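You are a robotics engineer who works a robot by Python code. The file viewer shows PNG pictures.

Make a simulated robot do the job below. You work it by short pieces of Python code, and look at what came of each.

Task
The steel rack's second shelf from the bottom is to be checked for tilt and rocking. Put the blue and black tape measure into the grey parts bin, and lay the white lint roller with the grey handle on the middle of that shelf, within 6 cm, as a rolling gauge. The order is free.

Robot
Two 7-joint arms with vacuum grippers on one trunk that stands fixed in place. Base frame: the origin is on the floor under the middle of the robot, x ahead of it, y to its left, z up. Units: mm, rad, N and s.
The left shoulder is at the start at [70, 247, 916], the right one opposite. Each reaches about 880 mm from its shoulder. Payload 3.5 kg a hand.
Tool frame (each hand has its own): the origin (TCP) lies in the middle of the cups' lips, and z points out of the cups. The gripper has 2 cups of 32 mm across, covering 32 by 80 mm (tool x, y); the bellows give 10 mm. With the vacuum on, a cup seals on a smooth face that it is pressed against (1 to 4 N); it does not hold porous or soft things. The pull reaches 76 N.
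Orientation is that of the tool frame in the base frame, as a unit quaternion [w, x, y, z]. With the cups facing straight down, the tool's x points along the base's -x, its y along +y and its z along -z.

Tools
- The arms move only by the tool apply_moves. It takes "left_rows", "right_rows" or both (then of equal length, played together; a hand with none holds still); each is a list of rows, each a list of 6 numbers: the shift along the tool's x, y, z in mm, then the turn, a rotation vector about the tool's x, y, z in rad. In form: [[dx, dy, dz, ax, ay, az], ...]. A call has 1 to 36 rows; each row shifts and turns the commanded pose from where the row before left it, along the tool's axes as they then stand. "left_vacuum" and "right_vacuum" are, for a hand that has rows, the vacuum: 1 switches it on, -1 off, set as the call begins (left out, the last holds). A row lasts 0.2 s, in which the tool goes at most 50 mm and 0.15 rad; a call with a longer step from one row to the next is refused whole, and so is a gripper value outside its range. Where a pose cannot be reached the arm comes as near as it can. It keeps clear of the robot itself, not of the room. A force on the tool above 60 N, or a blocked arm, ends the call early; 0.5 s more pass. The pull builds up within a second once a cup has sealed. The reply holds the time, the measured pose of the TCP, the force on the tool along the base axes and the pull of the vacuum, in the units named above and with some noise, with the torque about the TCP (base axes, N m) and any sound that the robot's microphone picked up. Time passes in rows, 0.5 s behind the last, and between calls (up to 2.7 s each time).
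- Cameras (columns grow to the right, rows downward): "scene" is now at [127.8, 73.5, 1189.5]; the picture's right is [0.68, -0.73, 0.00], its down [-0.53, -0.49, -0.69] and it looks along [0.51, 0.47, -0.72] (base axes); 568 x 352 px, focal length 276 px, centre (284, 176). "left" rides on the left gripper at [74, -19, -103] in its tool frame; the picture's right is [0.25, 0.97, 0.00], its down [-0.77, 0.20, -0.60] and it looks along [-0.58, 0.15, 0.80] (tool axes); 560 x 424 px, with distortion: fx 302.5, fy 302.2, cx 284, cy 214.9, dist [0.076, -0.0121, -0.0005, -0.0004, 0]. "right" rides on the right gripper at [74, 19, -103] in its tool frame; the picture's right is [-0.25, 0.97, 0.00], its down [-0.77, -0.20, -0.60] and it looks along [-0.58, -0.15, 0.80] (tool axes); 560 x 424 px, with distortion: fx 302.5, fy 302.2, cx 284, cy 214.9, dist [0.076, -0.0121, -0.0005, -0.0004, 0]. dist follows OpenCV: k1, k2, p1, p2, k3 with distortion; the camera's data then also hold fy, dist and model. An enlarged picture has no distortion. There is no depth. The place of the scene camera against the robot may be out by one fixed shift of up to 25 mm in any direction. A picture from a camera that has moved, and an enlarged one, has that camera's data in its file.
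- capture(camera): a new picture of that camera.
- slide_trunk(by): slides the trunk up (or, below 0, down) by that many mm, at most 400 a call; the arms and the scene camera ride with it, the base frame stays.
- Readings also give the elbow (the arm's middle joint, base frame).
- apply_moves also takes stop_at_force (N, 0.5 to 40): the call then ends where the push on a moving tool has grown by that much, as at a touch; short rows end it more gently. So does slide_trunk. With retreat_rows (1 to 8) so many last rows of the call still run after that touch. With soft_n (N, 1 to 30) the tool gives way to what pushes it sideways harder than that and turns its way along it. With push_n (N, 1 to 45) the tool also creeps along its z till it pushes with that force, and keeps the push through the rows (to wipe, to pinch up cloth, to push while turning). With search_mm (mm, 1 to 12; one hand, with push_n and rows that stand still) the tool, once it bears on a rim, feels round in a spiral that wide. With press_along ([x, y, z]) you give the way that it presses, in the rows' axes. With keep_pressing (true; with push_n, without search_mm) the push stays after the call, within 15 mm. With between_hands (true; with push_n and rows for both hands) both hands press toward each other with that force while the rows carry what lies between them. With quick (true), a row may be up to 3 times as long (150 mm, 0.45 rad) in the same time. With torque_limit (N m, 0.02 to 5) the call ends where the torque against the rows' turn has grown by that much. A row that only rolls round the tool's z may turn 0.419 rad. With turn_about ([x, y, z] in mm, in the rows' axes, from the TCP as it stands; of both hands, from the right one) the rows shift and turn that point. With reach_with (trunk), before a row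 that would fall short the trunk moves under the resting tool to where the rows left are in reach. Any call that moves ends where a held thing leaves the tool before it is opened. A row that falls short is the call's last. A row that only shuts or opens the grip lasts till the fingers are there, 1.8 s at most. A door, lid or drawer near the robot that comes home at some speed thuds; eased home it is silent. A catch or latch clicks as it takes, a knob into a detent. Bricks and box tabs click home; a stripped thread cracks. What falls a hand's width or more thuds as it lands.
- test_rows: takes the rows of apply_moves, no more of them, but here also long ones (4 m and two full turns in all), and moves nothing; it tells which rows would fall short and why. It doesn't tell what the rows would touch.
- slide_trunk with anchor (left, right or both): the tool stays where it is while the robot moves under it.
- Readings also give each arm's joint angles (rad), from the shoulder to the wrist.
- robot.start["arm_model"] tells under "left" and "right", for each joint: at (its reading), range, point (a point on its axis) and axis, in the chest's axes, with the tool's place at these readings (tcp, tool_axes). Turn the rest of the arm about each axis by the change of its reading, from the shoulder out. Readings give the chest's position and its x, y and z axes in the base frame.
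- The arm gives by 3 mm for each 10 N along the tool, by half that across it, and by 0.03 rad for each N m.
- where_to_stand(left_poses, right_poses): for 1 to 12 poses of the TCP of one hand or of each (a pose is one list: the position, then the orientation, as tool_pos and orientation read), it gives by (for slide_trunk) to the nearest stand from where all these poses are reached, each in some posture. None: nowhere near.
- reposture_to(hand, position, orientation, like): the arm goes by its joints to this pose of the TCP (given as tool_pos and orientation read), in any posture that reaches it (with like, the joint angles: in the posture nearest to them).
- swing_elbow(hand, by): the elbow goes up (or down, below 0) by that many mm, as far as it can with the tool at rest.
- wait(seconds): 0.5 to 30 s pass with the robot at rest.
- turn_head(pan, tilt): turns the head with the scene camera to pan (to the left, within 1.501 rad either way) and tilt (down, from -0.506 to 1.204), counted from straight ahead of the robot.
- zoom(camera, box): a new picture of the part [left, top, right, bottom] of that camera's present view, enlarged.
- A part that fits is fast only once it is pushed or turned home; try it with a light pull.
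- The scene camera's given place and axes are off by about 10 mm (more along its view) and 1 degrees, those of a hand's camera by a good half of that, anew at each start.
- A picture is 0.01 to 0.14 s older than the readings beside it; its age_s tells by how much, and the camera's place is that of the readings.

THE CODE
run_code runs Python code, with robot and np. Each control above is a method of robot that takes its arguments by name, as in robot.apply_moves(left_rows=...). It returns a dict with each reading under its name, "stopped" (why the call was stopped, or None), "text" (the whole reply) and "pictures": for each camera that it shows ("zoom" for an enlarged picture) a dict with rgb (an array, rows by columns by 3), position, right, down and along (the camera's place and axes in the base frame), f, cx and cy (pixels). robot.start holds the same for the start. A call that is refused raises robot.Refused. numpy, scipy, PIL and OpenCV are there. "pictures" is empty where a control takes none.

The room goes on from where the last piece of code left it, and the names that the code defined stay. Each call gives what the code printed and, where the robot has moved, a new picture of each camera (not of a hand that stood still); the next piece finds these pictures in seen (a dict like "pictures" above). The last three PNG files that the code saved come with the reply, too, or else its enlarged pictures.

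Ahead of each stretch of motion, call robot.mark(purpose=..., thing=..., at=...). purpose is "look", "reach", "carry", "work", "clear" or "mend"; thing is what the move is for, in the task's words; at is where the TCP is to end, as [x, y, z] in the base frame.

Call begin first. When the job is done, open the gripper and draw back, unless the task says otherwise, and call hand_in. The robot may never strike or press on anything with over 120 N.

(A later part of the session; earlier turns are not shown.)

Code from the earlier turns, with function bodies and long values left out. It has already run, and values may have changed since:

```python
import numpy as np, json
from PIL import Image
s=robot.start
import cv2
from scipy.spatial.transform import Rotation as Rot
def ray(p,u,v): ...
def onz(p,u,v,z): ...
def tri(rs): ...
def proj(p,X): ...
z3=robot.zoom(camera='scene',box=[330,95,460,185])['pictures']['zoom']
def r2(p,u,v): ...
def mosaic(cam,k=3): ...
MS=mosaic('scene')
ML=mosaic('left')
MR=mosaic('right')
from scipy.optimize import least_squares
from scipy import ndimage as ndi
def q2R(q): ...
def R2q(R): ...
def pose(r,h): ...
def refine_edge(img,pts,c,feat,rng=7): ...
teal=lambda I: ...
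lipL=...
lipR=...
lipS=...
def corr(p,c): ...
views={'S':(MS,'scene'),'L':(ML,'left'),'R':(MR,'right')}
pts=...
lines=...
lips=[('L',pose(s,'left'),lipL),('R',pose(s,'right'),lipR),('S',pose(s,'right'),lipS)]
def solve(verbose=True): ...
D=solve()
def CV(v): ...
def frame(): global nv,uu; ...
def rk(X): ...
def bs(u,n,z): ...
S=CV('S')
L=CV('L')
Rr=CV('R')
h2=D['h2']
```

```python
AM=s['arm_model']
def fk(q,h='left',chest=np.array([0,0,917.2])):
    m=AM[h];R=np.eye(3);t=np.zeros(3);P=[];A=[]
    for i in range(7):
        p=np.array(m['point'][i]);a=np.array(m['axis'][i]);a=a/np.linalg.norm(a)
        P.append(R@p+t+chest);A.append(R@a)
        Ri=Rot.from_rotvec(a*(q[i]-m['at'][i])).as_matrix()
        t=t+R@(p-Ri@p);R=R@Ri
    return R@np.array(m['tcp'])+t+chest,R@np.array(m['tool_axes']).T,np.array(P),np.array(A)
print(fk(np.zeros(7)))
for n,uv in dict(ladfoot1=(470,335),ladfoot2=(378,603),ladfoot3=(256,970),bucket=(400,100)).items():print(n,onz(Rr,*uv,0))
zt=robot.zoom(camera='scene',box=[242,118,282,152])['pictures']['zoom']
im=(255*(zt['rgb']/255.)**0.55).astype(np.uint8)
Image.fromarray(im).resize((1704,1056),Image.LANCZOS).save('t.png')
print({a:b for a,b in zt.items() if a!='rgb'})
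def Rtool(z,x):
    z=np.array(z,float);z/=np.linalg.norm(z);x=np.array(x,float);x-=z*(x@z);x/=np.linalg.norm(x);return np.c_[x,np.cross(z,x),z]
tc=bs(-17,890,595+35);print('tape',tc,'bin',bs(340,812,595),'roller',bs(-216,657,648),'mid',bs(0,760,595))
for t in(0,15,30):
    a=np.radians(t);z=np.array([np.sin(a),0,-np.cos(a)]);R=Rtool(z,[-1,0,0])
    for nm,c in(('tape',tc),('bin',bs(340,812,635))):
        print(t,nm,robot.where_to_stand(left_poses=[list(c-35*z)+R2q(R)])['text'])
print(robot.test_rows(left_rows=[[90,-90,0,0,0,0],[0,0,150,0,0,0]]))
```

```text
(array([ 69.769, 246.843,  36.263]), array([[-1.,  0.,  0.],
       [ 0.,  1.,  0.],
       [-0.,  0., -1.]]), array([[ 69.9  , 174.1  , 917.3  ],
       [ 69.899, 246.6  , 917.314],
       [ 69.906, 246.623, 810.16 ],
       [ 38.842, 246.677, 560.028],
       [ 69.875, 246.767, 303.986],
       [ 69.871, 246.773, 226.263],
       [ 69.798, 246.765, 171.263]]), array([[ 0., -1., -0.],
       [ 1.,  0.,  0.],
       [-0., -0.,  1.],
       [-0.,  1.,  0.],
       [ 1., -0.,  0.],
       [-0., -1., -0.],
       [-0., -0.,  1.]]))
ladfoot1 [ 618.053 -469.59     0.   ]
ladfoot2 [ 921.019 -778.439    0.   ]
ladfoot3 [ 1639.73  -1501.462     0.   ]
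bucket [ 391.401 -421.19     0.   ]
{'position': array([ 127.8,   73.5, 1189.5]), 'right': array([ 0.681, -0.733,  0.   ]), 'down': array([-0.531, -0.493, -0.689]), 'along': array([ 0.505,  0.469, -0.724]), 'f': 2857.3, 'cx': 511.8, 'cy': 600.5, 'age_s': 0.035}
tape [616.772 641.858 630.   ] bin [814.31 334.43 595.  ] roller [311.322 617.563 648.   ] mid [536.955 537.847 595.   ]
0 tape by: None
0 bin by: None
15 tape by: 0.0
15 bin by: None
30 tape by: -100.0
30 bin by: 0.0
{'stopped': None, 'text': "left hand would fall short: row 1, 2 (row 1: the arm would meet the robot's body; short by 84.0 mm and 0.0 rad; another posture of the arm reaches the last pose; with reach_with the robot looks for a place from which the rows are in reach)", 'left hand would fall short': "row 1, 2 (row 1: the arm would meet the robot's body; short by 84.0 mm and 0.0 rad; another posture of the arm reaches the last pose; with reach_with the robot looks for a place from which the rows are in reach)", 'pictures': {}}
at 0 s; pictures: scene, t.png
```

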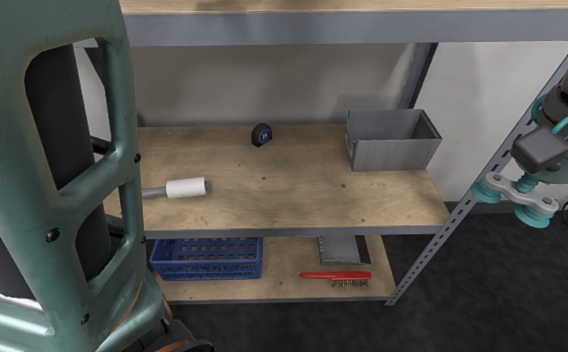

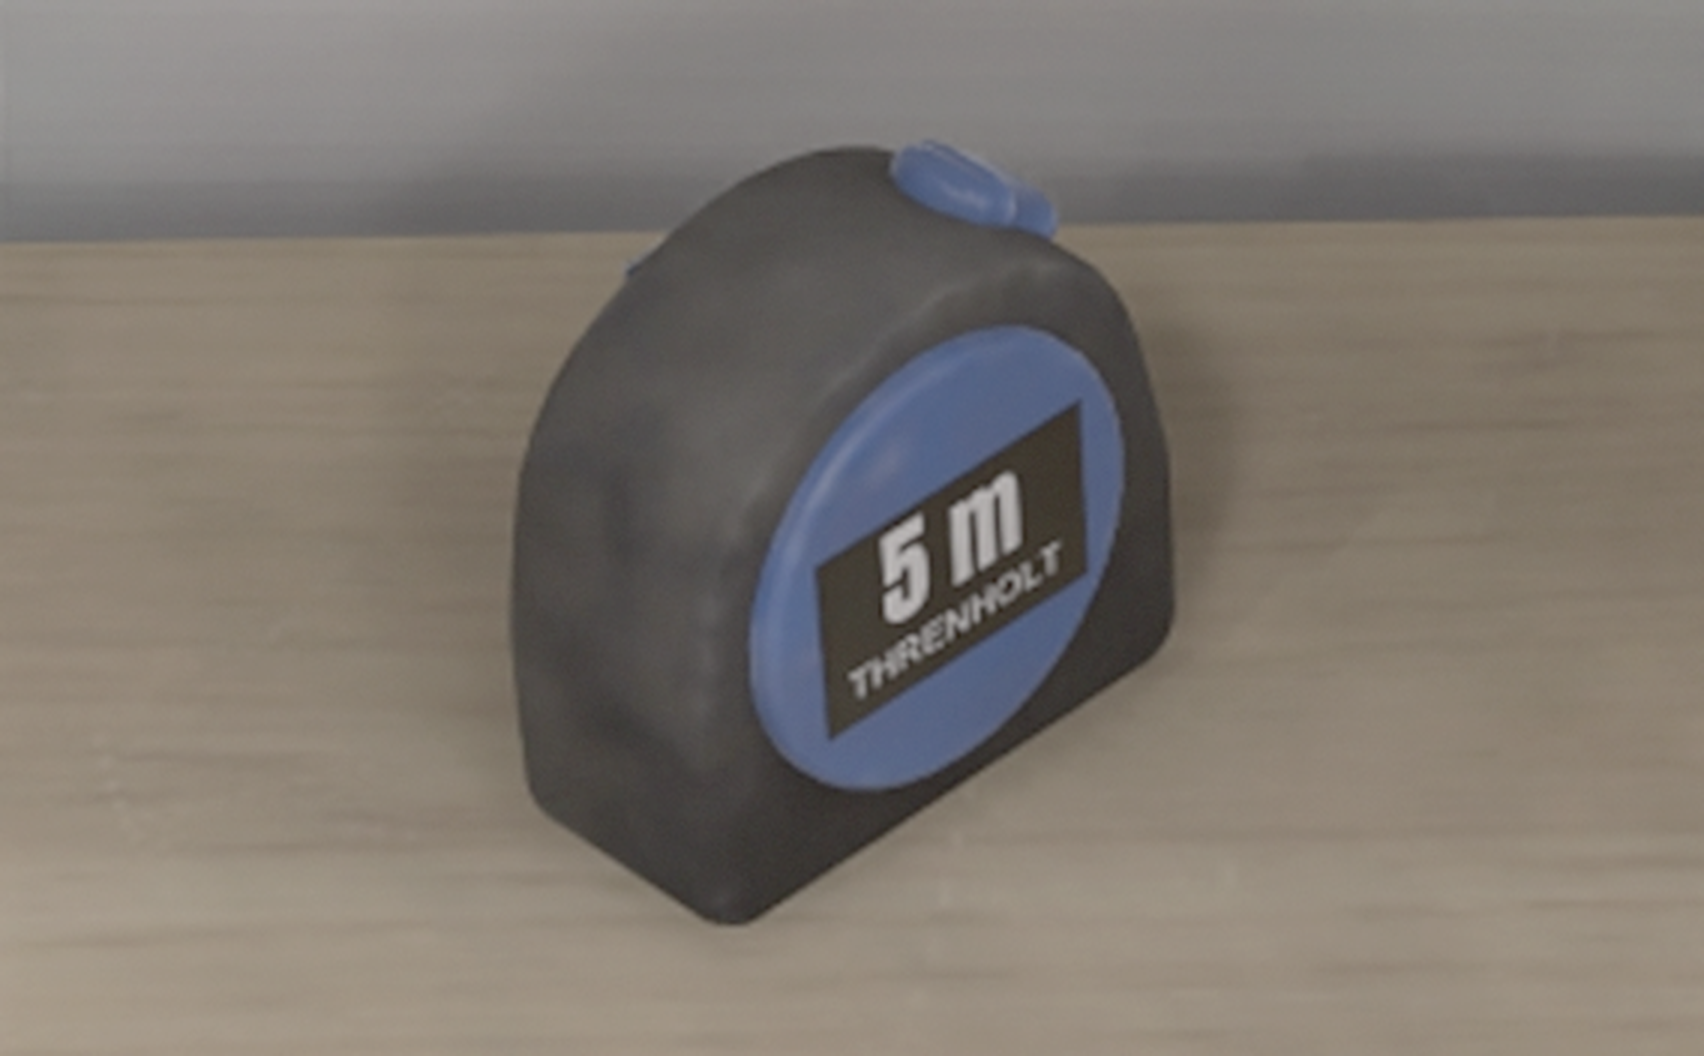

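```python
ZT=corr(zt,D['scene']+D['vS'])
def onplane(p,uv,P,N):
    o,d=ray(p,*uv);return o+d*((P-o)@N)/(d@N)
t3=lambda u,v:(u/3,v/3)
a=onz(ZT,*t3(750,921),h2+1);b=onz(ZT,*t3(1150,658),h2+1);c=onz(ZT,*t3(712,921),h2+1);e=onz(ZT,*t3(545,812),h2+1)
print(a,b,c,e)
for p,q in(((817,567),(1080,400)),((830,742),(1087,574))):
    d=onz(ZT,*t3(*q),630)-onz(ZT,*t3(*p),630);print(np.degrees(np.arctan2(d[1],d[0])))
# fit rounded D-shape silhouette
sil=np.array([(730,926),(850,856),(1000,757),(1140,665),(1175,600),(1171,480),(1150,385),(1120,300),(1085,255),(860,148),(800,156),(740,182),(680,228),(600,312),(550,388),(520,480),(511,590),(518,700),(529,785),(570,830),(660,887)])/3
def tape_core(x,y,yaw,Rr_,Hc,w,rr,z0):
    th=np.linspace(0,np.pi,40);pr=np.r_[np.c_[(Rr_-rr)*np.cos(th),Hc+(Rr_-rr)*np.sin(th)],[[-(Rr_-rr),rr],[Rr_-rr,rr]]]
    P=np.r_[np.c_[pr[:,0],np.full(len(pr),w/2-rr),pr[:,1]],np.c_[pr[:,0],np.full(len(pr),-w/2+rr),pr[:,1]]]
    return P@Rot.from_euler('z',yaw).as_matrix().T+[x,y,z0]
from scipy.spatial import ConvexHull
def silres(V,sil,par,z0):
    P=tape_core(*par,z0);uv=proj(V,P);E=ConvexHull(uv).equations
    dep=(P.mean(0)-V['position'])@V['along']
    return (sil@E[:,:2].T+E[:,2]).max(1)*dep/V['f']-par[6]
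o=least_squares(lambda p:silres(ZT,sil,p,h2),[617,642,0,35,35,36,4]);print(o.x,np.round(o.fun,1))
TP=o.x
Z3=corr(z3,D['scene']+D['vS'])
for uv in[(95,127),(123,222),(104,63),(139,171),(119,297)]:print('bin front',rk(onplane(Z3,uv,bs(263,0,0),uu)))
# hand body size from the left camera
T,R=pose(s,'left')
for uv in[(845,903),(845,752),(640,751)]:
    o_,d_=ray(L,*uv);o_=R.T@(o_-T);d_=R.T@d_
    print(uv,[np.round(o_+d_*(z-o_[2])/d_[2]) for z in(-30,-40,-60,-70,-80)])
T,R=pose(s,'right')
for uv in[(1492,531),(1643,601),(1680,552),(1600,521),(1532,452),(1630,377),(1590,340)]:
    o_,d_=ray(S,*uv);o_=R.T@(o_-T);d_=R.T@d_
    print(uv,[np.round(o_+d_*(x-o_[0])/d_[0]) for x in(0,35,70,100)])
```

```text
[584.339 623.191 595.813] [645.303 623.719 595.813] [581.503 626.172 595.813] [581.105 652.884 595.813]
0.5909886895874843
0.786197634420026
[613.067 637.056   0.007  37.105  33.493  38.405  12.49 ] [-0.3  0.3  0.1 -0.1  0.3  0.6 -0.8 -0.4 -0.1  0.4  0.4  0.1 -0.5 -0.4
  0.1 -0.1 -0.1  0.3  0.1  0.  -0.1]
bin front [263.    874.346 658.099]
bin front [263.    754.636 659.521]
bin front [263.    884.193 713.833]
bin front [263.    746.991 715.003]
bin front [263.    724.162 609.575]
(845, 903) [array([-17.,   4., -30.]), array([ -4.,   1., -40.]), array([ 22.,  -5., -60.]), array([ 35.,  -9., -70.]), array([ 48., -12., -80.])]
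(845, 752) [array([  8.,  -2., -30.]), array([ 18.,  -5., -40.]), array([ 37.,  -9., -60.]), array([ 46., -12., -70.]), array([ 56., -14., -80.])]
(640, 751) [array([  3., -23., -30.]), array([ 13., -23., -40.]), array([ 34., -21., -60.]), array([ 44., -21., -70.]), array([ 54., -20., -80.])]
(1492, 531) [array([  0.,  25., -27.]), array([ 35.,  28., -52.]), array([ 70.,  30., -77.]), array([100.,  33., -99.])]
(1643, 601) [array([  0., -23., -27.]), array([ 35., -15., -52.]), array([ 70.,  -7., -78.]), array([100.,  -0., -99.])]
(1680, 552) [array([  0., -20., -50.]), array([ 35., -12., -73.]), array([ 70.,  -5., -96.]), array([ 100.,    2., -115.])]
(1600, 521) [array([  0.,   2., -49.]), array([ 35.,   7., -72.]), array([ 70.,  13., -95.]), array([ 100.,   17., -114.])]
(1532, 452) [array([  0.,  31., -63.]), array([ 35.,  33., -84.]), array([  70.,   35., -106.]), array([ 100.,   37., -124.])]
(1630, 377) [array([  0.,  22., -99.]), array([  35.,   26., -116.]), array([  70.,   29., -134.]), array([ 100.,   31., -148.])]
(1590, 340) [array([   0.,   37., -106.]), array([  35.,   39., -122.]), array([  70.,   40., -139.]), array([ 100.,   41., -153.])]
at 0 s; pictures: none, as the robot has not moved
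```

```python
lo,hi=np.array(AM['left']['range']).T
q0=np.array(s['left_joint angles'])
def ik(T,R,qi,dz=0,w=0.3,elz=None):
    ch=np.array([0,0,917.2+dz])
    def r(q):
        t,Rq,P,A=fk(q,'left',ch)
        e=[t-T,200*Rot.from_matrix(Rq@R.T).as_rotvec(),w*(q-qi)]
        if elz is not None:e.append([0.05*(P[3,2]-elz)])
        return np.concatenate(e)
    o=least_squares(r,np.clip(qi,lo+1e-3,hi-1e-3),bounds=(lo,hi));return o.x,np.linalg.norm(o.fun[:6])
boxes={'sh3':([-500,535,1054],[500,985,1094]),'sh2':([-500,535,555],[500,985,595]),'postL':([-503,532,0],[-463,572,1900]),'postR':([463,532,0],[503,572,1900]),'wall':([-900,990,0],[900,1100,2000])}
def bdist(X,b):
    Y=np.c_[X@uu,X@nv,X[:,2]];return np.linalg.norm(np.maximum(0,np.maximum(np.array(b[0])-Y,Y-np.array(b[1]))),axis=1)
def spheres(q,dz):
    t,R,P,A=fk(q,'left',np.array([0,0,917.2+dz]));X=[];r=[]
    for a,b,rad in((P[1],P[3],70),(P[3],P[4],62),(P[4],P[5],55),(P[5],t-R[:,2]*105,48)):
        for f in np.linspace(0,1,8):X.append(a+(b-a)*f);r.append(rad)
    for p,rad in(([80,-20,-115],38),([0,24,-14],21),([0,-24,-14],21)):X.append(t+R@p);r.append(rad)
    return np.array(X),np.array(r)
def clear(q,dz):
    X,r=spheres(q,dz);return {n:int((bdist(X,b)-r).min()) for n,b in boxes.items()}
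a=np.radians(30);zt_=np.array([np.sin(a),0,-np.cos(a)])
rax=bs(103,15.8,0);rax/=np.linalg.norm(rax);rn=np.cross([0,0,1],rax)
for dz in(-100,-200,-300):
  print('dz',dz)
  for nm,T,R in[('tape',tc-35*zt_,Rtool(zt_,[1,0,0])),('binup',bs(340,812,760)-35*zt_,Rtool(zt_,[1,0,0])),('bin',bs(340,812,635)-35*zt_,Rtool(zt_,[1,0,0])),('roll',bs(-216,657,648),Rtool([0,0,-1],rn)),('mid',bs(40,760,648),Rtool([0,0,-1],rn))]:
    for elz in(800,900,1000):
        q,e=ik(T,R,np.array([2,.6,0,1,0,-1,0.]),dz,elz=elz)
        P=fk(q,'left',np.array([0,0,917.2+dz]))[2]
        print(' ',nm,np.round(q,2),round(e,1),np.round(rk(P[3])),clear(q,dz)['sh3'])
```

```text
dz -100
  tape [1.36 1.15 2.32 0.96 1.45 0.26 1.26] 0.0 [-229.  567.  802.] 105
  tape [ 2.23  1.15  0.75  1.18  0.93 -0.3   1.67] 0.0 [-248.  550.  900.] 83
  tape [ 2.44  0.73 -0.34  1.3  -0.12 -0.53  2.42] 0.0 [-163.  532.  998.] -13
  binup [ 1.86  0.05  0.57  0.03  1.1  -0.95  1.93] 0.4 [121. 473. 893.] 8
  binup [ 1.87  0.07  0.63  0.07  1.12 -0.89  1.9 ] 0.0 [118. 474. 900.] 4
  binup [ 2.19  0.19  0.2   0.85  0.32 -0.8   2.74] 0.0 [ 46. 483. 998.] 0
  bin [1.47 0.36 2.57 0.5  1.25 0.87 1.26] 0.1 [ 39. 543. 809.] 127
  bin [ 1.87  0.39  0.99  0.77  0.93 -0.29  2.11] 0.0 [ 30. 536. 900.] 83
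  bin [ 2.07  0.15 -0.01  0.99 -0.02 -0.56  3.  ] 0.1 [ 67. 492. 960.] 33
  roll [ 1.9   0.26 -1.63  1.82 -1.47 -0.3  -2.74] 0.4 [ 16. 535. 928.] 56
  roll [ 1.9   0.26 -1.63  1.82 -1.47 -0.3  -2.74] 0.1 [ 16. 535. 928.] 55
  roll [ 2.16  0.26 -1.42  1.87 -1.1  -0.45 -2.83] 0.0 [  -9.  510. 1000.] -10
  mid [ 1.89  0.06 -1.33  1.16 -1.47 -0.39 -1.83] 0.3 [ 80. 499. 922.] 66
  mid [ 1.89  0.06 -1.33  1.16 -1.47 -0.4  -1.83] 0.1 [ 80. 499. 922.] 66
  mid [ 2.18  0.15 -0.81  1.36 -0.82 -0.76 -2.2 ] 0.0 [  33.  489. 1000.] 0
dz -200
  tape [ 2.05  1.1   1.44  0.89  1.43 -0.09  1.37] 0.0 [-219.  560.  801.] 99
  tape [ 2.61  0.88  0.11  1.19  0.63 -0.64  1.96] 0.0 [-216.  519.  900.] 85
  tape [ 2.55  0.59 -0.52  1.24 -0.31 -0.7   2.61] 0.2 [-144.  503.  942.] 46
  binup [ 1.95  0.07  0.12  0.03  0.58 -1.36  2.49] 0.0 [103. 481. 822.] 44
  binup [ 2.19  0.13  0.1   0.53  0.26 -1.12  2.78] 0.0 [ 62. 471. 898.] 40
  binup [ 2.21  0.13 -0.01  0.58  0.01 -1.11  3.  ] 0.7 [ 56. 470. 905.] 41
  bin [ 1.86  0.09  0.88  0.09  1.2  -0.66  1.78] 0.0 [115. 477. 800.] 114
  bin [ 2.19  0.18  0.1   0.91  0.16 -0.75  2.87] 0.0 [ 49. 482. 896.] 96
  bin [ 2.19  0.14 -0.02  0.92 -0.01 -0.75  3.  ] 0.4 [ 55. 476. 898.] 96
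  roll [ 2.15  0.22 -1.72  1.75 -1.47 -0.56 -2.67] 0.4 [  1. 500. 910.] 78
  roll [ 2.15  0.22 -1.72  1.75 -1.47 -0.56 -2.67] 0.0 [  0. 499. 910.] 78
  roll [ 2.56  0.2  -1.33  1.84 -0.78 -0.79 -2.89] 0.0 [ -58.  434. 1000.] 37
  mid [ 2.14  0.13 -1.18  1.07 -1.47 -0.71 -1.75] 0.2 [ 37. 489. 897.] 93
  mid [ 2.16  0.13 -1.15  1.08 -1.43 -0.74 -1.77] 0.0 [ 35. 488. 900.] 90
  mid [ 2.5   0.3  -0.4   1.38 -0.03 -1.07 -2.67] 0.1 [-49. 465. 971.] 38
dz -300
  tape [ 2.46  0.82  0.58  0.74  1.24 -0.69  1.49] 0.0 [-172.  529.  800.] 113
  tape [ 2.65  0.57 -0.46  1.09 -0.2  -0.94  2.6 ] 0.1 [-154.  484.  863.] 127
  tape [ 2.65  0.57 -0.47  1.09 -0.23 -0.94  2.62] 0.4 [-153.  483.  863.] 127
  binup [ 2.15  0.12 -0.    0.18  0.02 -1.37  3.  ] 20.3 [ 67. 476. 785.] 57
  binup [ 2.16  0.12 -0.    0.2   0.02 -1.37  3.  ] 20.3 [ 66. 475. 787.] 57
  binup [ 2.16  0.12 -0.    0.21  0.02 -1.36  3.  ] 20.4 [ 65. 474. 790.] 57
  bin [ 2.19  0.15  0.2   0.61  0.41 -1.02  2.66] 0.0 [ 59. 473. 799.] 156
  bin [ 2.23  0.13 -0.01  0.68  0.01 -1.02  3.  ] 0.5 [ 53. 469. 809.] 159
  bin [ 2.23  0.13 -0.01  0.69  0.01 -1.01  3.  ] 1.1 [ 53. 468. 811.] 159
  roll [ 2.44  0.19 -1.69  1.57 -1.47 -0.85 -2.49] 0.2 [-39. 449. 883.] 102
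  roll [ 2.53  0.18 -1.59  1.6  -1.31 -0.93 -2.55] 0.0 [-49. 431. 900.] 100
  roll [ 2.88  0.18 -1.14  1.72 -0.38 -1.12 -3.  ] 0.1 [-118.  361.  949.] 93
  mid [ 2.37  0.36 -0.7   0.8  -1.47 -1.31 -1.48] 0.2 [-53. 499. 835.] 133
  mid [ 2.58  0.26 -0.46  1.21 -0.16 -1.31 -2.58] 0.0 [-55. 444. 892.] 111
  mid [ 2.59  0.27 -0.42  1.22 -0.01 -1.31 -2.68] 0.3 [-57. 443. 893.] 110
at 0 s; pictures: none, as the robot has not moved
```

```python
from scipy.interpolate import CubicSpline, PchipInterpolator
from scipy.spatial.transform import RotationSpline
o=least_squares(lambda p:silres(ZT,sil,np.r_[p,4],h2),[617,642,0,35,35,36]);print(o.x,np.round(o.fun,1));TP=np.r_[o.x,4]
print('spool',rk(onz(L,1140,930,1096)),'seen to',rk(onz(L,1645,230,1094)))
def path(way,v=42,w=0.12,ramp=3,n=None):
    P=np.array([p for p,_ in way],float);Rs=Rot.from_matrix([R for _,R in way])
    seg=np.maximum(np.linalg.norm(np.diff(P,axis=0),axis=1)/v,(Rs[:-1].inv()*Rs[1:]).magnitude()/w)
    t=np.r_[0,np.cumsum(seg)]
    fp=CubicSpline(t,P,bc_type='natural');fr=RotationSpline(t,Rs)
    tt=np.linspace(0,t[-1],600);pp=fp(tt);rr=fr(tt)
    c=np.r_[0,np.cumsum(np.maximum(np.linalg.norm(np.diff(pp,axis=0),axis=1)/v,(rr[:-1].inv()*rr[1:]).magnitude()/w))]
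    N=n or 1
    while True:
        k=np.arange(N);sp=np.minimum(1,np.minimum(k+.6,N-k-.4)/ramp)
        if n or sp.sum()>=c[-1]:break
        N+=1
    ts=np.interp(np.r_[0,np.cumsum(sp)]/sp.sum()*c[-1],c,tt)
    return list(zip(fp(ts),fr(ts).as_matrix()))
def rows(ps):
    return [[float(x) for x in np.r_[Ra.T@(b-a),Rot.from_matrix(Ra.T@Rb).as_rotvec()]] for (a,Ra),(b,Rb) in zip(ps[:-1],ps[1:])]
def Rd(xdeg,tilt=0,tdir=0):
    a=np.radians(xdeg);R=Rtool([0,0,-1],[np.cos(a),np.sin(a),0]);b=np.radians(tdir)
    return Rot.from_rotvec(np.radians(tilt)*np.array([np.sin(b),-np.cos(b),0])).as_matrix()@R
def sim(ps,q,dz,every=1):
    for i,(T,R) in enumerate(ps):
        q,e=ik(T,R,q,dz,w=3)
        if i%every==0 or i==len(ps)-1:
            P=fk(q,'left',np.array([0,0,917.2+dz]))[2]
            print(i,np.round(rk(T)),np.round(q,2),round(e,1),'el',np.round(rk(P[3])),'j5',np.round(rk(P[4])),list(clear(q,dz).values()))
    return q
cur=pose(s,'left')
for name,way in dict(
  a=[cur,(bs(-130,465,1128),Rd(175)),(bs(-260,425,1090),Rd(160))],
  b=[cur,(bs(-130,465,1128),Rd(170)),(bs(-240,430,1090),Rd(155)),(bs(-270,430,1000),Rd(140))],
  c=[cur,(bs(-80,450,1110),Rd(175)),(bs(-160,425,1000),Rd(150))],
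  d=[cur,(bs(-150,480,1130),Rd(180)),(bs(-290,425,1100),Rd(180))]).items():
    ps=path(way);print(name,len(ps),robot.test_rows(left_rows=rows(ps))['text']);sim(ps,q0,0,2)
```

```text
[615.007 638.799   0.004  35.447  31.672  32.287] [-0.2  0.5  0.3  0.2  0.1  0.3 -1.1 -0.3  1.   0.3  0.1 -0.2 -0.7 -0.4
  0.2 -0.   0.   0.6  0.5 -0.3 -0.5]
spool [ -42.39   653.232 1096.   ] seen to [-153.044  541.204 1094.   ]
a 10 left hand would fall short: row 5, 6, 7, 8, 9 (row 5: joint 1, 5 at its end (1 is at the shoulder); short by 22.0 mm and 0.035 rad; another posture of the arm reaches the last pose; with reach_with the robot looks for a place from which the rows are in reach)
0 [ -37.  528. 1125.] [ 2.97 -0.16 -0.57  1.49  1.47 -1.8  -2.01] 0.6 el [ -34.  257. 1263.] j5 [  35.  503. 1297.] [24, 377, 352, 367, 406]
2 [ -61.  510. 1127.] [ 2.97 -0.22 -0.7   1.55  1.47 -1.85 -2.17] 1.0 el [ -23.  242. 1261.] j5 [  13.  495. 1296.] [27, 377, 331, 389, 424]
4 [-125.  468. 1129.] [ 2.94 -0.31 -1.02  1.69  1.47 -1.9  -2.56] 0.3 el [  -6.  226. 1256.] j5 [ -52.  477. 1294.] [48, 377, 280, 454, 451]
6 [-200.  439. 1111.] [ 2.89 -0.25 -1.31  1.76  1.47 -1.88 -3.  ] 10.7 el [ -14.  249. 1257.] j5 [-134.  476. 1285.] [63, 377, 215, 483, 452]
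8 [-252.  427. 1093.] [ 2.97 -0.18 -1.33  1.76  1.34 -1.75 -3.  ] 26.9 el [ -52.  249. 1268.] j5 [-183.  471. 1283.] [67, 377, 168, 517, 457]
9 [-260.  425. 1090.] [ 2.97 -0.17 -1.35  1.76  1.3  -1.75 -3.  ] 29.4 el [ -55.  251. 1268.] j5 [-191.  470. 1282.] [67, 377, 160, 519, 457]
b 12 left hand would fall short: row 5, 6, 7, 8, 9, 10, 11 (row 5: joint 1, 5 at its end (1 is at the shoulder); short by 11.0 mm and 0.017 rad; another posture of the arm reaches the last pose; with reach_with the robot looks for a place from which the rows are in reach)
0 [ -37.  528. 1125.] [ 2.97 -0.16 -0.57  1.49  1.47 -1.8  -2.01] 0.6 el [ -34.  257. 1263.] j5 [  35.  503. 1297.] [24, 377, 352, 367, 406]
2 [ -60.  509. 1127.] [ 2.97 -0.22 -0.7   1.56  1.47 -1.85 -2.19] 1.4 el [ -23.  242. 1261.] j5 [  13.  495. 1296.] [27, 377, 330, 389, 424]
4 [-124.  468. 1128.] [ 2.93 -0.31 -1.04  1.69  1.47 -1.91 -2.66] 0.2 el [  -2.  228. 1254.] j5 [ -51.  478. 1292.] [46, 377, 274, 453, 449]
6 [-199.  440. 1116.] [ 2.96 -0.25 -1.22  1.75  1.47 -1.83 -3.  ] 8.3 el [ -29.  233. 1263.] j5 [-129.  469. 1291.] [63, 377, 209, 505, 459]
8 [-256.  428. 1063.] [ 2.97 -0.16 -1.31  1.81  1.17 -1.71 -3.  ] 48.6 el [ -55.  253. 1268.] j5 [-184.  477. 1266.] [58, 377, 141, 518, 451]
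10 [-269.  430. 1008.] [ 2.97 -0.3  -1.7   2.17 -0.45 -1.26 -1.93] 0.2 el [ -31.  211. 1263.] j5 [-235.  364. 1222.] [59, 377, 137, 519, 505]
11 [-270.  430. 1000.] [ 2.96 -0.29 -1.7   2.19 -0.45 -1.23 -1.97] 0.0 el [ -31.  216. 1263.] j5 [-236.  365. 1216.] [57, 377, 134, 516, 504]
c 10 left hand would fall short: row 2, 3, 4, 5, 6, 7, 8, 9 (row 2: joint 1, 5 at its end (1 is at the shoulder); short by 11.0 mm and 0.017 rad; the last pose is in reach with the trunk moved by 50.0 mm; with reach_with the robot looks for a place from which the rows are in reach)
0 [ -37.  528. 1125.] [ 2.97 -0.16 -0.57  1.49  1.47 -1.8  -2.01] 0.6 el [ -34.  257. 1263.] j5 [  35.  503. 1297.] [24, 377, 352, 367, 406]
2 [ -50.  501. 1123.] [ 2.84 -0.33 -0.91  1.59  1.47 -2.01 -2.35] 0.8 el [  26.  245. 1242.] j5 [  21.  500. 1280.] [25, 377, 344, 380, 427]
4 [ -88.  442. 1104.] [ 2.93 -0.4  -0.98  1.8   1.47 -1.97 -2.58] 12.8 el [  20.  205. 1245.] j5 [ -19.  459. 1271.] [57, 377, 317, 425, 469]
6 [-129.  424. 1050.] [ 2.82 -0.39 -1.18  1.93  1.47 -1.98 -3.  ] 45.4 el [  37.  231. 1237.] j5 [ -59.  470. 1236.] [69, 377, 273, 446, 458]
8 [-156.  425. 1007.] [ 2.97 -0.24 -0.98  1.94  1.47 -1.82 -3.  ] 79.9 el [ -27.  237. 1262.] j5 [ -86.  485. 1225.] [57, 377, 223, 482, 442]
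9 [-160.  425. 1000.] [ 2.97 -0.22 -0.97  1.94  1.47 -1.8  -3.  ] 84.9 el [ -33.  243. 1263.] j5 [ -88.  491. 1221.] [50, 377, 216, 484, 436]
d 11 left hand would fall short: row 6, 8, 9 (row 6: joint 1, 5 at its end (1 is at the shoulder); short by 29.0 mm and 0.0 rad; another posture of the arm reaches the last pose; with reach_with the robot looks for a place from which the rows are in reach)
0 [ -37.  528. 1125.] [ 2.97 -0.16 -0.57  1.49  1.47 -1.8  -2.01] 0.6 el [ -34.  257. 1263.] j5 [  35.  503. 1297.] [24, 377, 352, 367, 406]
2 [ -63.  517. 1127.] [ 2.97 -0.2  -0.69  1.54  1.47 -1.83 -2.13] 0.7 el [ -29.  248. 1262.] j5 [  11.  501. 1298.] [26, 377, 329, 391, 417]
4 [-129.  489. 1131.] [ 2.97 -0.24 -0.94  1.63  1.46 -1.85 -2.4 ] 0.0 el [ -27.  238. 1262.] j5 [ -54.  492. 1299.] [37, 377, 275, 456, 436]
6 [-199.  460. 1123.] [ 2.97 -0.21 -1.17  1.69  1.47 -1.81 -2.63] 4.4 el [ -40.  243. 1265.] j5 [-128.  484. 1297.] [52, 377, 216, 509, 444]
8 [-265.  435. 1107.] [ 2.97 -0.13 -1.37  1.7   1.47 -1.76 -2.84] 13.9 el [ -65.  261. 1269.] j5 [-202.  478. 1291.] [68, 377, 157, 523, 449]
10 [-290.  425. 1100.] [ 2.97 -0.09 -1.44  1.69  1.47 -1.75 -2.92] 18.0 el [ -78.  271. 1270.] j5 [-232.  476. 1287.] [75, 377, 135, 530, 451]
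at 0 s; pictures: scene
```

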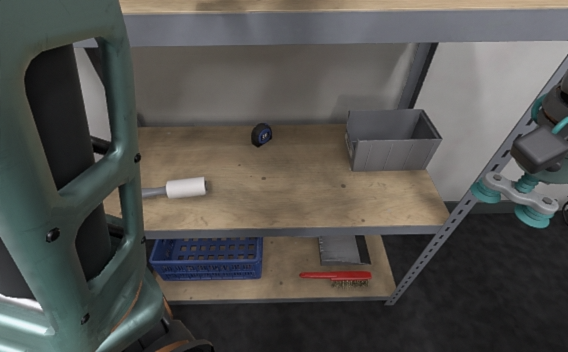

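```python
t00,R00,_,_=fk(q0);offT=cur[0]-t00
def bez(qa,qb,qc,n):
    t=np.linspace(0,1,n)[:,None];return (1-t)**2*qa+2*t*(1-t)*qb+t*t*qc
def jway(Q,dz=0):
    w=[]
    for q in Q:
        t,R,_,_=fk(q,'left',np.array([0,0,917.2+dz]));w.append((t+offT,R))
    return w
def design(endT,endR,midT,midR,j5m,j5e):
    def sol(T,R,j5,qi):
        def r(q):
            t,Rq,P,A=fk(q)
            return np.r_[t-T,200*Rot.from_matrix(Rq@R.T).as_rotvec(),300*max(0,q[0]-2.88),300*min(0,q[1]+.17),20*(q[4]-j5),.3*(q-qi)]
        return least_squares(r,np.clip(qi,lo+.01,hi-.01),bounds=(lo,hi)).x
    qm=sol(midT,midR,j5m,np.array([2.9,-.17,-1.2,1.7,.7,-1.5,-2.2]));qe=sol(endT,endR,j5e,np.array([2.9,-.17,-1.7,2.1,0,-1.2,-2.2]))
    return bez(q0,2*qm-(q0+qe)/2,qe,7)
C={}
for nm,args in dict(a=(bs(-330,420,1000),Rd(170),bs(-190,470,1130),Rd(178),.8,0),
                    b=(bs(-310,420,1040),Rd(160),bs(-180,480,1150),Rd(172),.8,0),
                    c=(bs(-300,420,960),Rd(150),bs(-200,470,1130),Rd(170),.6,0),
                    d=(bs(-330,400,1000),Rd(180),bs(-200,480,1150),Rd(180),.6,0)).items():
    Q=design(*args);way=jway(Q);way[0]=cur;ps=path(way);C[nm]=ps
    print(nm,len(ps),robot.test_rows(left_rows=rows(ps))['text'])
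    for q,(T,R) in zip(Q,way):print('  ',np.round(q,2),np.round(rk(T)),np.round(rk(R[:,2]),2),np.round(rk(fk(q)[2][4])),list(clear(q,0).values()))
    print('  slide',[clear(Q[-1],d)['sh3'] for d in range(0,-260,-50)])
```

```text
a 15 left hand would fall short: row 2, 3 (row 2: joint 1, 5 at its end (1 is at the shoulder); short by 20.0 mm and 0.07 rad; another posture of the arm reaches the last pose; with reach_with the robot looks for a place from which the rows are in reach)
   [ 2.96 -0.17 -0.58  1.48  1.46 -1.81 -2.02] [ -37.  528. 1125.] [-0. -0. -1.] [  36.  504. 1298.] [26, 377, 354, 365, 406]
   [ 2.92 -0.19 -0.81  1.5   1.67 -1.92 -2.46] [ -74.  522. 1131.] [ 0.07  0.08 -0.99] [ -11.  516. 1301.] [32, 377, 312, 412, 412]
   [ 2.9  -0.2  -1.03  1.56  1.67 -1.95 -2.69] [-129.  509. 1133.] [ 0.05  0.1  -0.99] [ -66.  515. 1301.] [35, 377, 265, 462, 412]
   [ 2.88 -0.2  -1.25  1.65  1.45 -1.89 -2.72] [-196.  474. 1126.] [ 0.01 -0.01 -1.  ] [-126.  500. 1295.] [43, 377, 217, 485, 427]
   [ 2.87 -0.19 -1.47  1.77  1.01 -1.75 -2.55] [-269.  425. 1109.] [-0.02 -0.18 -0.98] [-188.  470. 1281.] [71, 377, 156, 490, 458]
   [ 2.88 -0.17 -1.69  1.92  0.35 -1.52 -2.18] [-335.  393. 1067.] [-0.08 -0.26 -0.96] [-244.  423. 1256.] [88, 377, 114, 498, 490]
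   [ 2.89 -0.15 -1.92  2.11 -0.52 -1.2  -1.6 ] [-331.  419.  997.] [-0.01 -0.01 -1.  ] [-284.  363. 1217.] [67, 377, 120, 509, 514]
  slide [67, 66, 59, 60, 76, 106]
b 14 left hand would fall short: row 2 (row 2: joint 1, 5 at its end (1 is at the shoulder); short by 17.0 mm and 0.07 rad; another posture of the arm reaches the last pose; with reach_with the robot looks for a place from which the rows are in reach)
   [ 2.96 -0.17 -0.58  1.48  1.46 -1.81 -2.02] [ -37.  528. 1125.] [-0. -0. -1.] [  36.  504. 1298.] [26, 377, 354, 365, 406]
   [ 2.92 -0.19 -0.8   1.48  1.58 -1.93 -2.4 ] [ -70.  526. 1138.] [ 0.07  0.07 -0.99] [  -7.  514. 1307.] [39, 377, 311, 408, 414]
   [ 2.9  -0.2  -1.02  1.51  1.51 -1.96 -2.6 ] [-121.  516. 1146.] [ 0.06  0.09 -0.99] [ -59.  512. 1313.] [47, 377, 262, 456, 416]
   [ 2.88 -0.21 -1.25  1.58  1.25 -1.92 -2.61] [-187.  487. 1146.] [ 0.02 -0.   -1.  ] [-116.  497. 1313.] [51, 377, 209, 484, 431]
   [ 2.87 -0.21 -1.48  1.69  0.78 -1.8  -2.45] [-259.  444. 1133.] [-0.03 -0.16 -0.99] [-177.  466. 1304.] [64, 377, 163, 488, 459]
   [ 2.87 -0.2  -1.71  1.84  0.12 -1.6  -2.1 ] [-321.  413. 1097.] [-0.09 -0.22 -0.97] [-235.  418. 1284.] [77, 377, 122, 495, 478]
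   [ 2.88 -0.18 -1.95  2.02 -0.73 -1.32 -1.58] [-314.  420. 1036.] [-0.   -0.01 -1.  ] [-280.  355. 1248.] [71, 377, 131, 506, 511]
  slide [71, 64, 62, 56, 59, 79]
c 16 left hand would fall short: row 2, 3, 7, 12, 13, 14, 15 (row 2: joint 1, 5 at its end (1 is at the shoulder); short by 18.0 mm and 0.07 rad; another posture of the arm reaches the last pose; with reach_with the robot looks for a place from which the rows are in reach)
   [ 2.96 -0.17 -0.58  1.48  1.46 -1.81 -2.02] [ -37.  528. 1125.] [-0. -0. -1.] [  36.  504. 1298.] [26, 377, 354, 365, 406]
   [ 2.92 -0.18 -0.83  1.49  1.64 -1.93 -2.48] [ -80.  526. 1137.] [ 0.08  0.09 -0.99] [ -19.  517. 1306.] [38, 377, 301, 420, 411]
   [ 2.9  -0.19 -1.06  1.54  1.62 -1.96 -2.76] [-138.  511. 1139.] [ 0.06  0.1  -0.99] [ -77.  515. 1307.] [41, 377, 248, 470, 412]
   [ 2.88 -0.19 -1.28  1.64  1.4  -1.88 -2.84] [-205.  473. 1129.] [ 0.01 -0.02 -1.  ] [-135.  499. 1297.] [44, 377, 198, 486, 429]
   [ 2.87 -0.19 -1.48  1.8   0.98 -1.72 -2.74] [-274.  420. 1103.] [-0.03 -0.21 -0.98] [-191.  468. 1275.] [72, 377, 154, 489, 460]
   [ 2.87 -0.19 -1.66  2.    0.36 -1.45 -2.44] [-331.  388. 1047.] [-0.1  -0.29 -0.95] [-236.  423. 1238.] [79, 377, 120, 495, 490]
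   [ 2.88 -0.18 -1.83  2.25 -0.45 -1.1  -1.95] [-303.  420.  957.] [ 0.   -0.01 -1.  ] [-262.  367. 1185.] [64, 367, 136, 503, 512]
  slide [64, 57, 57, 70, 98, 136]
d 15 left hand would fall short: row 2 (row 2: joint 1, 5 at its end (1 is at the shoulder); short by 10.0 mm and 0.035 rad; another posture of the arm reaches the last pose; with reach_with the robot looks for a place from which the rows are in reach)
   [ 2.96 -0.17 -0.58  1.48  1.46 -1.81 -2.02] [ -37.  528. 1125.] [-0. -0. -1.] [  36.  504. 1298.] [26, 377, 354, 365, 406]
   [ 2.92 -0.18 -0.83  1.46  1.53 -1.93 -2.33] [ -77.  530. 1143.] [ 0.07  0.07 -0.99] [ -16.  515. 1312.] [44, 377, 306, 416, 412]
   [ 2.9  -0.19 -1.07  1.49  1.44 -1.96 -2.48] [-135.  518. 1152.] [ 0.06  0.09 -0.99] [ -72.  512. 1319.] [53, 377, 255, 467, 415]
   [ 2.88 -0.19 -1.3   1.58  1.2  -1.91 -2.47] [-205.  484. 1148.] [ 0.02 -0.01 -1.  ] [-133.  495. 1316.] [56, 377, 205, 486, 433]
   [ 2.87 -0.19 -1.53  1.71  0.79 -1.76 -2.31] [-278.  433. 1127.] [-0.04 -0.17 -0.99] [-194.  461. 1300.] [73, 377, 149, 490, 467]
   [ 2.87 -0.18 -1.75  1.9   0.23 -1.53 -1.98] [-338.  392. 1078.] [-0.08 -0.23 -0.97] [-248.  410. 1267.] [98, 377, 116, 497, 497]
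   [ 2.88 -0.17 -1.96  2.14 -0.49 -1.21 -1.5 ] [-332.  399.  997.] [-0.01 -0.01 -1.  ] [-282.  346. 1216.] [86, 377, 131, 507, 533]
  slide [86, 86, 78, 79, 93, 121]
at 0 s; pictures: scene
```

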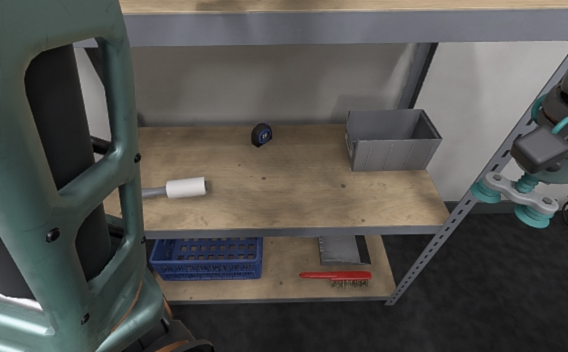

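```python
for nm,(qc,qe) in dict(a=([2.88,-.18,-1.25,1.5,.8,-1.9,-2.2],[2.88,-.17,-1.75,2.0,-.1,-1.25,-1.9]),
                       b=([2.88,-.18,-1.2,1.55,.8,-1.85,-2.2],[2.88,-.17,-1.6,2.05,0,-1.25,-2.1]),
                       c=([2.88,-.18,-1.1,1.55,.9,-1.85,-2.2],[2.88,-.17,-1.5,2.15,.1,-1.2,-2.2])).items():
    Q=bez(q0,np.array(qc),np.array(qe),7);way=jway(Q);way[0]=cur;ps=path(way);C[nm]=ps
    print(nm,len(ps),robot.test_rows(left_rows=rows(ps))['text'])
    for q,(T,R) in zip(Q,way):print('  ',np.round(q,2),np.round(rk(T)),np.round(rk(R[:,2]),2),round(np.degrees(np.arctan2(R[1,0],R[0,0]))),np.round(rk(fk(q)[2][4])),list(clear(q,0).values()))
    print('  slide',[clear(Q[-1],d)['sh3'] for d in range(0,-260,-50)])
```

```text
a 13 every row is in reach
   [ 2.96 -0.17 -0.58  1.48  1.46 -1.81 -2.02] [ -37.  528. 1125.] [-0. -0. -1.] 180 [  36.  504. 1298.] [26, 377, 354, 365, 406]
   [ 2.93 -0.17 -0.8   1.5   1.23 -1.82 -2.06] [ -95.  535. 1131.] [-0.03 -0.04 -1.  ] 177 [ -17.  517. 1302.] [31, 377, 294, 418, 391]
   [ 2.91 -0.17 -1.01  1.55  0.99 -1.79 -2.08] [-158.  528. 1132.] [-0.08 -0.09 -0.99] 175 [ -71.  518. 1302.] [32, 377, 235, 467, 388]
   [ 2.9  -0.18 -1.21  1.62  0.74 -1.72 -2.08] [-222.  510. 1126.] [-0.14 -0.15 -0.98] 172 [-125.  506. 1297.] [25, 377, 181, 491, 396]
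   [ 2.89 -0.17 -1.4   1.72  0.47 -1.6  -2.05] [-281.  483. 1109.] [-0.19 -0.19 -0.96] 170 [-176.  483. 1286.] [20, 377, 137, 493, 415]
   [ 2.88 -0.17 -1.58  1.85  0.19 -1.45 -1.99] [-328.  454. 1079.] [-0.21 -0.18 -0.96] 167 [-221.  449. 1268.] [35, 377, 116, 497, 444]
   [ 2.88 -0.17 -1.75  2.   -0.1  -1.25 -1.9 ] [-355.  432. 1035.] [-0.2  -0.1  -0.98] 165 [-256.  405. 1240.] [54, 377, 105, 501, 483]
  slide [54, 43, 33, 28, 34, 61]
b 13 every row is in reach
   [ 2.96 -0.17 -0.58  1.48  1.46 -1.81 -2.02] [ -37.  528. 1125.] [-0. -0. -1.] 180 [  36.  504. 1298.] [26, 377, 354, 365, 406]
   [ 2.93 -0.17 -0.78  1.52  1.23 -1.81 -2.07] [ -93.  534. 1126.] [-0.05 -0.05 -1.  ] 176 [ -13.  518. 1297.] [26, 377, 296, 414, 390]
   [ 2.91 -0.17 -0.97  1.58  1.   -1.77 -2.11] [-153.  528. 1121.] [-0.1  -0.11 -0.99] 172 [ -63.  520. 1292.] [21, 377, 239, 461, 383]
   [ 2.9  -0.18 -1.15  1.66  0.76 -1.69 -2.13] [-211.  513. 1110.] [-0.15 -0.18 -0.97] 167 [-112.  513. 1283.] [9, 377, 185, 489, 387]
   [ 2.89 -0.17 -1.31  1.76  0.52 -1.58 -2.14] [-264.  491. 1090.] [-0.19 -0.22 -0.95] 162 [-158.  495. 1268.] [0, 377, 139, 491, 400]
   [ 2.88 -0.17 -1.46  1.9   0.26 -1.43 -2.13] [-305.  467. 1056.] [-0.21 -0.23 -0.95] 156 [-199.  468. 1247.] [21, 377, 108, 493, 423]
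   [ 2.88 -0.17 -1.6   2.05  0.   -1.25 -2.1 ] [-327.  446. 1010.] [-0.19 -0.17 -0.97] 150 [-232.  433. 1218.] [24, 377, 100, 497, 455]
  slide [24, 15, 0, 0, 25, 66]
c 13 every row is in reach
   [ 2.96 -0.17 -0.58  1.48  1.46 -1.81 -2.02] [ -37.  528. 1125.] [-0. -0. -1.] 180 [  36.  504. 1298.] [26, 377, 354, 365, 406]
   [ 2.93 -0.17 -0.75  1.52  1.26 -1.81 -2.07] [ -85.  534. 1122.] [-0.05 -0.05 -1.  ] 176 [  -5.  517. 1294.] [23, 377, 304, 406, 390]
   [ 2.91 -0.17 -0.92  1.59  1.06 -1.76 -2.12] [-139.  529. 1114.] [-0.11 -0.12 -0.99] 171 [ -49.  523. 1285.] [14, 377, 252, 448, 381]
   [ 2.9  -0.18 -1.07  1.68  0.84 -1.68 -2.15] [-195.  515. 1098.] [-0.16 -0.2  -0.97] 166 [ -94.  519. 1271.] [-3, 377, 199, 480, 381]
   [ 2.89 -0.17 -1.22  1.81  0.61 -1.56 -2.18] [-248.  493. 1072.] [-0.21 -0.26 -0.94] 159 [-139.  504. 1250.] [-4, 377, 150, 488, 391]
   [ 2.88 -0.17 -1.36  1.96  0.36 -1.4  -2.19] [-290.  466. 1031.] [-0.22 -0.28 -0.93] 151 [-181.  479. 1222.] [5, 377, 114, 490, 414]
   [ 2.88 -0.17 -1.5   2.15  0.1  -1.2  -2.2 ] [-309.  437.  975.] [-0.19 -0.24 -0.95] 144 [-213.  442. 1187.] [16, 375, 104, 494, 450]
  slide [16, -2, -4, 13, 52, 87]
at 0 s; pictures: scene
```

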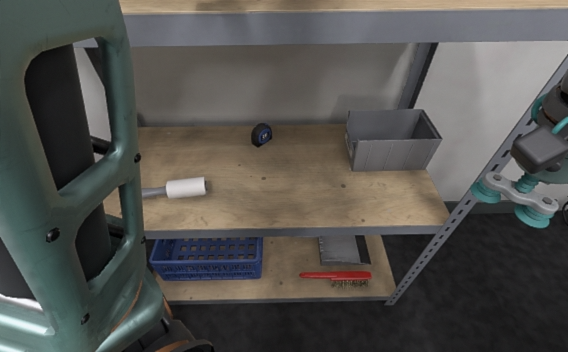

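```python
for nm,(qc,qe) in dict(a=([2.92,-.25,-1.35,1.52,1.15,-1.9,-2.4],[2.9,-.18,-1.9,2.1,-.3,-1.25,-1.8]),
                       b=([2.92,-.28,-1.35,1.55,1.2,-1.95,-2.5],[2.9,-.2,-1.85,2.1,-.3,-1.25,-1.95]),
                       c=([2.93,-.28,-1.3,1.55,1.1,-1.9,-2.4],[2.92,-.22,-1.85,2.05,-.4,-1.3,-1.9])).items():
    Q=bez(q0,np.array(qc),np.array(qe),7);way=jway(Q);way[0]=cur;ps=path(way);C[nm]=ps
    print(nm,len(ps),robot.test_rows(left_rows=rows(ps))['text'])
    for q,(T,R) in zip(Q,way):print('  ',np.round(q,2),np.round(rk(T)),np.round(rk(R[:,2]),2),round(np.degrees(np.arctan2(R[1,0],R[0,0]))),np.round(rk(fk(q)[2][4])),list(clear(q,0).values()))
    print('  slide',[clear(Q[-1],d)['sh3'] for d in range(0,-260,-50)])
```

```text
a 14 every row is in reach
   [ 2.96 -0.17 -0.58  1.48  1.46 -1.81 -2.02] [ -37.  528. 1125.] [-0. -0. -1.] 180 [  36.  504. 1298.] [26, 377, 354, 365, 406]
   [ 2.95 -0.19 -0.83  1.51  1.32 -1.82 -2.12] [-103.  525. 1138.] [-0.03  0.01 -1.  ] -179 [ -23.  508. 1308.] [39, 377, 294, 424, 409]
   [ 2.93 -0.21 -1.07  1.57  1.13 -1.79 -2.16] [-174.  507. 1143.] [-0.08 -0.03 -1.  ] -179 [ -84.  500. 1312.] [45, 377, 236, 479, 421]
   [ 2.92 -0.21 -1.3   1.66  0.86 -1.72 -2.15] [-242.  475. 1136.] [-0.12 -0.1  -0.99] -180 [-144.  479. 1308.] [50, 377, 187, 499, 439]
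   [ 2.92 -0.21 -1.51  1.77  0.54 -1.6  -2.09] [-302.  438. 1114.] [-0.14 -0.17 -0.97] 178 [-200.  447. 1292.] [62, 377, 144, 502, 463]
   [ 2.91 -0.2  -1.71  1.92  0.15 -1.45 -1.97] [-343.  407. 1071.] [-0.14 -0.18 -0.98] 173 [-246.  406. 1265.] [85, 377, 118, 506, 493]
   [ 2.9  -0.18 -1.9   2.1  -0.3  -1.25 -1.8 ] [-346.  395. 1010.] [-0.06 -0.06 -1.  ] 169 [-278.  359. 1225.] [86, 377, 124, 511, 527]
  slide [86, 82, 72, 72, 83, 108]
b 14 every row is in reach
   [ 2.96 -0.17 -0.58  1.48  1.46 -1.81 -2.02] [ -37.  528. 1125.] [-0. -0. -1.] 180 [  36.  504. 1298.] [26, 377, 354, 365, 406]
   [ 2.95 -0.2  -0.83  1.52  1.34 -1.84 -2.15] [ -99.  522. 1137.] [-0.02  0.   -1.  ] 180 [ -20.  506. 1307.] [39, 377, 296, 422, 412]
   [ 2.93 -0.22 -1.07  1.58  1.15 -1.81 -2.22] [-165.  501. 1142.] [-0.06 -0.03 -1.  ] 178 [ -79.  496. 1311.] [45, 377, 240, 475, 426]
   [ 2.92 -0.23 -1.28  1.67  0.89 -1.74 -2.24] [-231.  470. 1136.] [-0.1  -0.11 -0.99] 176 [-136.  475. 1307.] [51, 377, 192, 497, 443]
   [ 2.92 -0.23 -1.49  1.79  0.56 -1.62 -2.2 ] [-289.  436. 1114.] [-0.13 -0.18 -0.98] 171 [-189.  446. 1292.] [63, 377, 154, 500, 465]
   [ 2.91 -0.22 -1.68  1.93  0.17 -1.46 -2.1 ] [-331.  410. 1072.] [-0.14 -0.18 -0.97] 164 [-235.  408. 1265.] [79, 377, 127, 503, 489]
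   [ 2.9  -0.2  -1.85  2.1  -0.3  -1.25 -1.95] [-336.  407. 1012.] [-0.07 -0.06 -1.  ] 157 [-267.  367. 1227.] [75, 377, 127, 508, 516]
  slide [75, 71, 62, 61, 72, 99]
c 14 every row is in reach
   [ 2.96 -0.17 -0.58  1.48  1.46 -1.81 -2.02] [ -37.  528. 1125.] [-0. -0. -1.] 180 [  36.  504. 1298.] [26, 377, 354, 365, 406]
   [ 2.95 -0.2  -0.82  1.52  1.31 -1.82 -2.12] [ -98.  523. 1138.] [-0.04  0.   -1.  ] 179 [ -17.  505. 1308.] [39, 377, 298, 419, 410]
   [ 2.94 -0.22 -1.04  1.58  1.09 -1.79 -2.17] [-162.  506. 1144.] [-0.08 -0.04 -1.  ] 177 [ -73.  495. 1313.] [46, 377, 242, 471, 421]
   [ 2.93 -0.24 -1.26  1.66  0.81 -1.73 -2.18] [-227.  478. 1140.] [-0.12 -0.1  -0.99] 174 [-130.  474. 1310.] [50, 377, 191, 499, 437]
   [ 2.93 -0.24 -1.46  1.76  0.47 -1.62 -2.14] [-284.  447. 1121.] [-0.15 -0.15 -0.98] 169 [-184.  444. 1299.] [56, 377, 153, 503, 458]
   [ 2.92 -0.24 -1.66  1.9   0.07 -1.48 -2.04] [-323.  422. 1084.] [-0.14 -0.14 -0.98] 162 [-231.  405. 1277.] [67, 377, 132, 508, 484]
   [ 2.92 -0.22 -1.85  2.05 -0.4  -1.3  -1.9 ] [-327.  414. 1033.] [-0.06 -0.02 -1.  ] 154 [-267.  361. 1244.] [75, 377, 131, 513, 515]
  slide [75, 69, 64, 60, 64, 85]
at 0 s; pictures: scene
```

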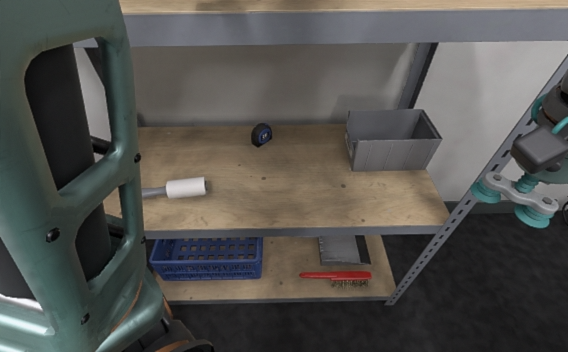

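```python
def show(r):
    global last,dz
    last=r;dz=r['chest position'][2]-917.2
    T,R=pose(r,'left');q=np.array(r['left_joint angles'])
    print('stopped',r['stopped'],'| t',r['t'],'| tcp',T,'rack',np.round(rk(T),1),'z',R[:,2],'x',R[:,0])
    print('F',r['left_contact_force'],'M',r['left_wrist_torque'],'pull',r['left_pull'],'q',q,'elbow',np.round(rk(r['left_elbow'])),'dz',round(dz,1),clear(q,dz))
    for k in r:
        if k not in s:print(k,r[k])
ps=C['b']
robot.mark(purpose='reach',thing='blue and black tape measure',at=[float(x) for x in ps[-1][0]])
r=robot.apply_moves(left_rows=rows(ps));show(r);cmd=ps[-1];print(cmd[0])
```

```text
stopped None | t 3.1 | tcp [  50.   522.5 1012.4] rack [-333.8  405.1 1012.4] z [-0.089  0.013 -0.996] x [-0.922  0.377  0.087]
F [0.1, 0.8, 0.0] M [-0.02, 0.01, 0.01] pull 0.1 q [ 2.964 -0.223 -1.765  2.107 -0.147 -1.253 -2.005] elbow [ -49.  231. 1264.] dz -2.1 {'sh3': 77, 'sh2': 376, 'postL': 129, 'postR': 525, 'wall': 519}
left joints allow a turn about the tool's z of [1.222, -4.887]
[  49.904  524.853 1012.093]
at 3 s; pictures: scene, left
```

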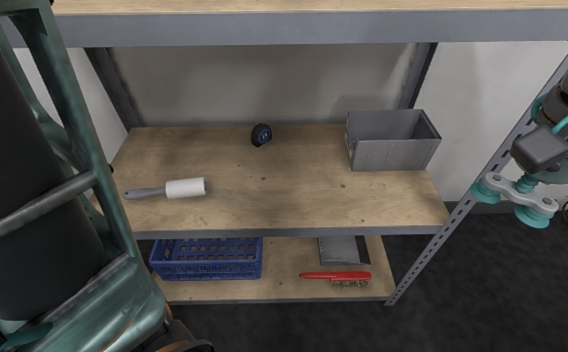

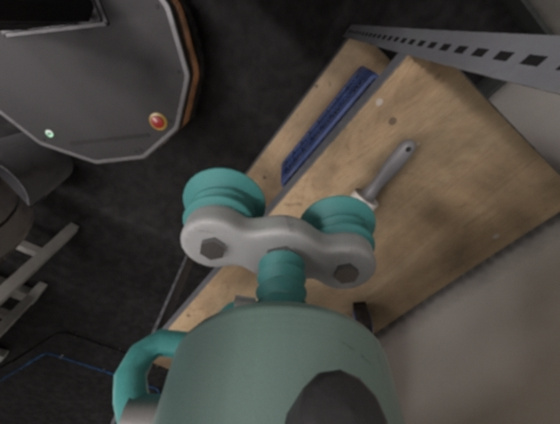

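```python
import io,contextlib
def mos(cam,k=3):
    with contextlib.redirect_stdout(io.StringIO()): return mosaic(cam,k)
MS1=mos('scene');ML1=mos('left');r1=last
Image.fromarray(MS1['rgb']).save('ms1.png');Image.fromarray(ML1['rgb']).save('ml1.png')
print(MS1['position'],ML1['position'])
```

```text
[ 128.9   73.2 1188.9] [ -15.6  531.6 1120.7]
at 3 s; pictures: ms1.png, ml1.png
```

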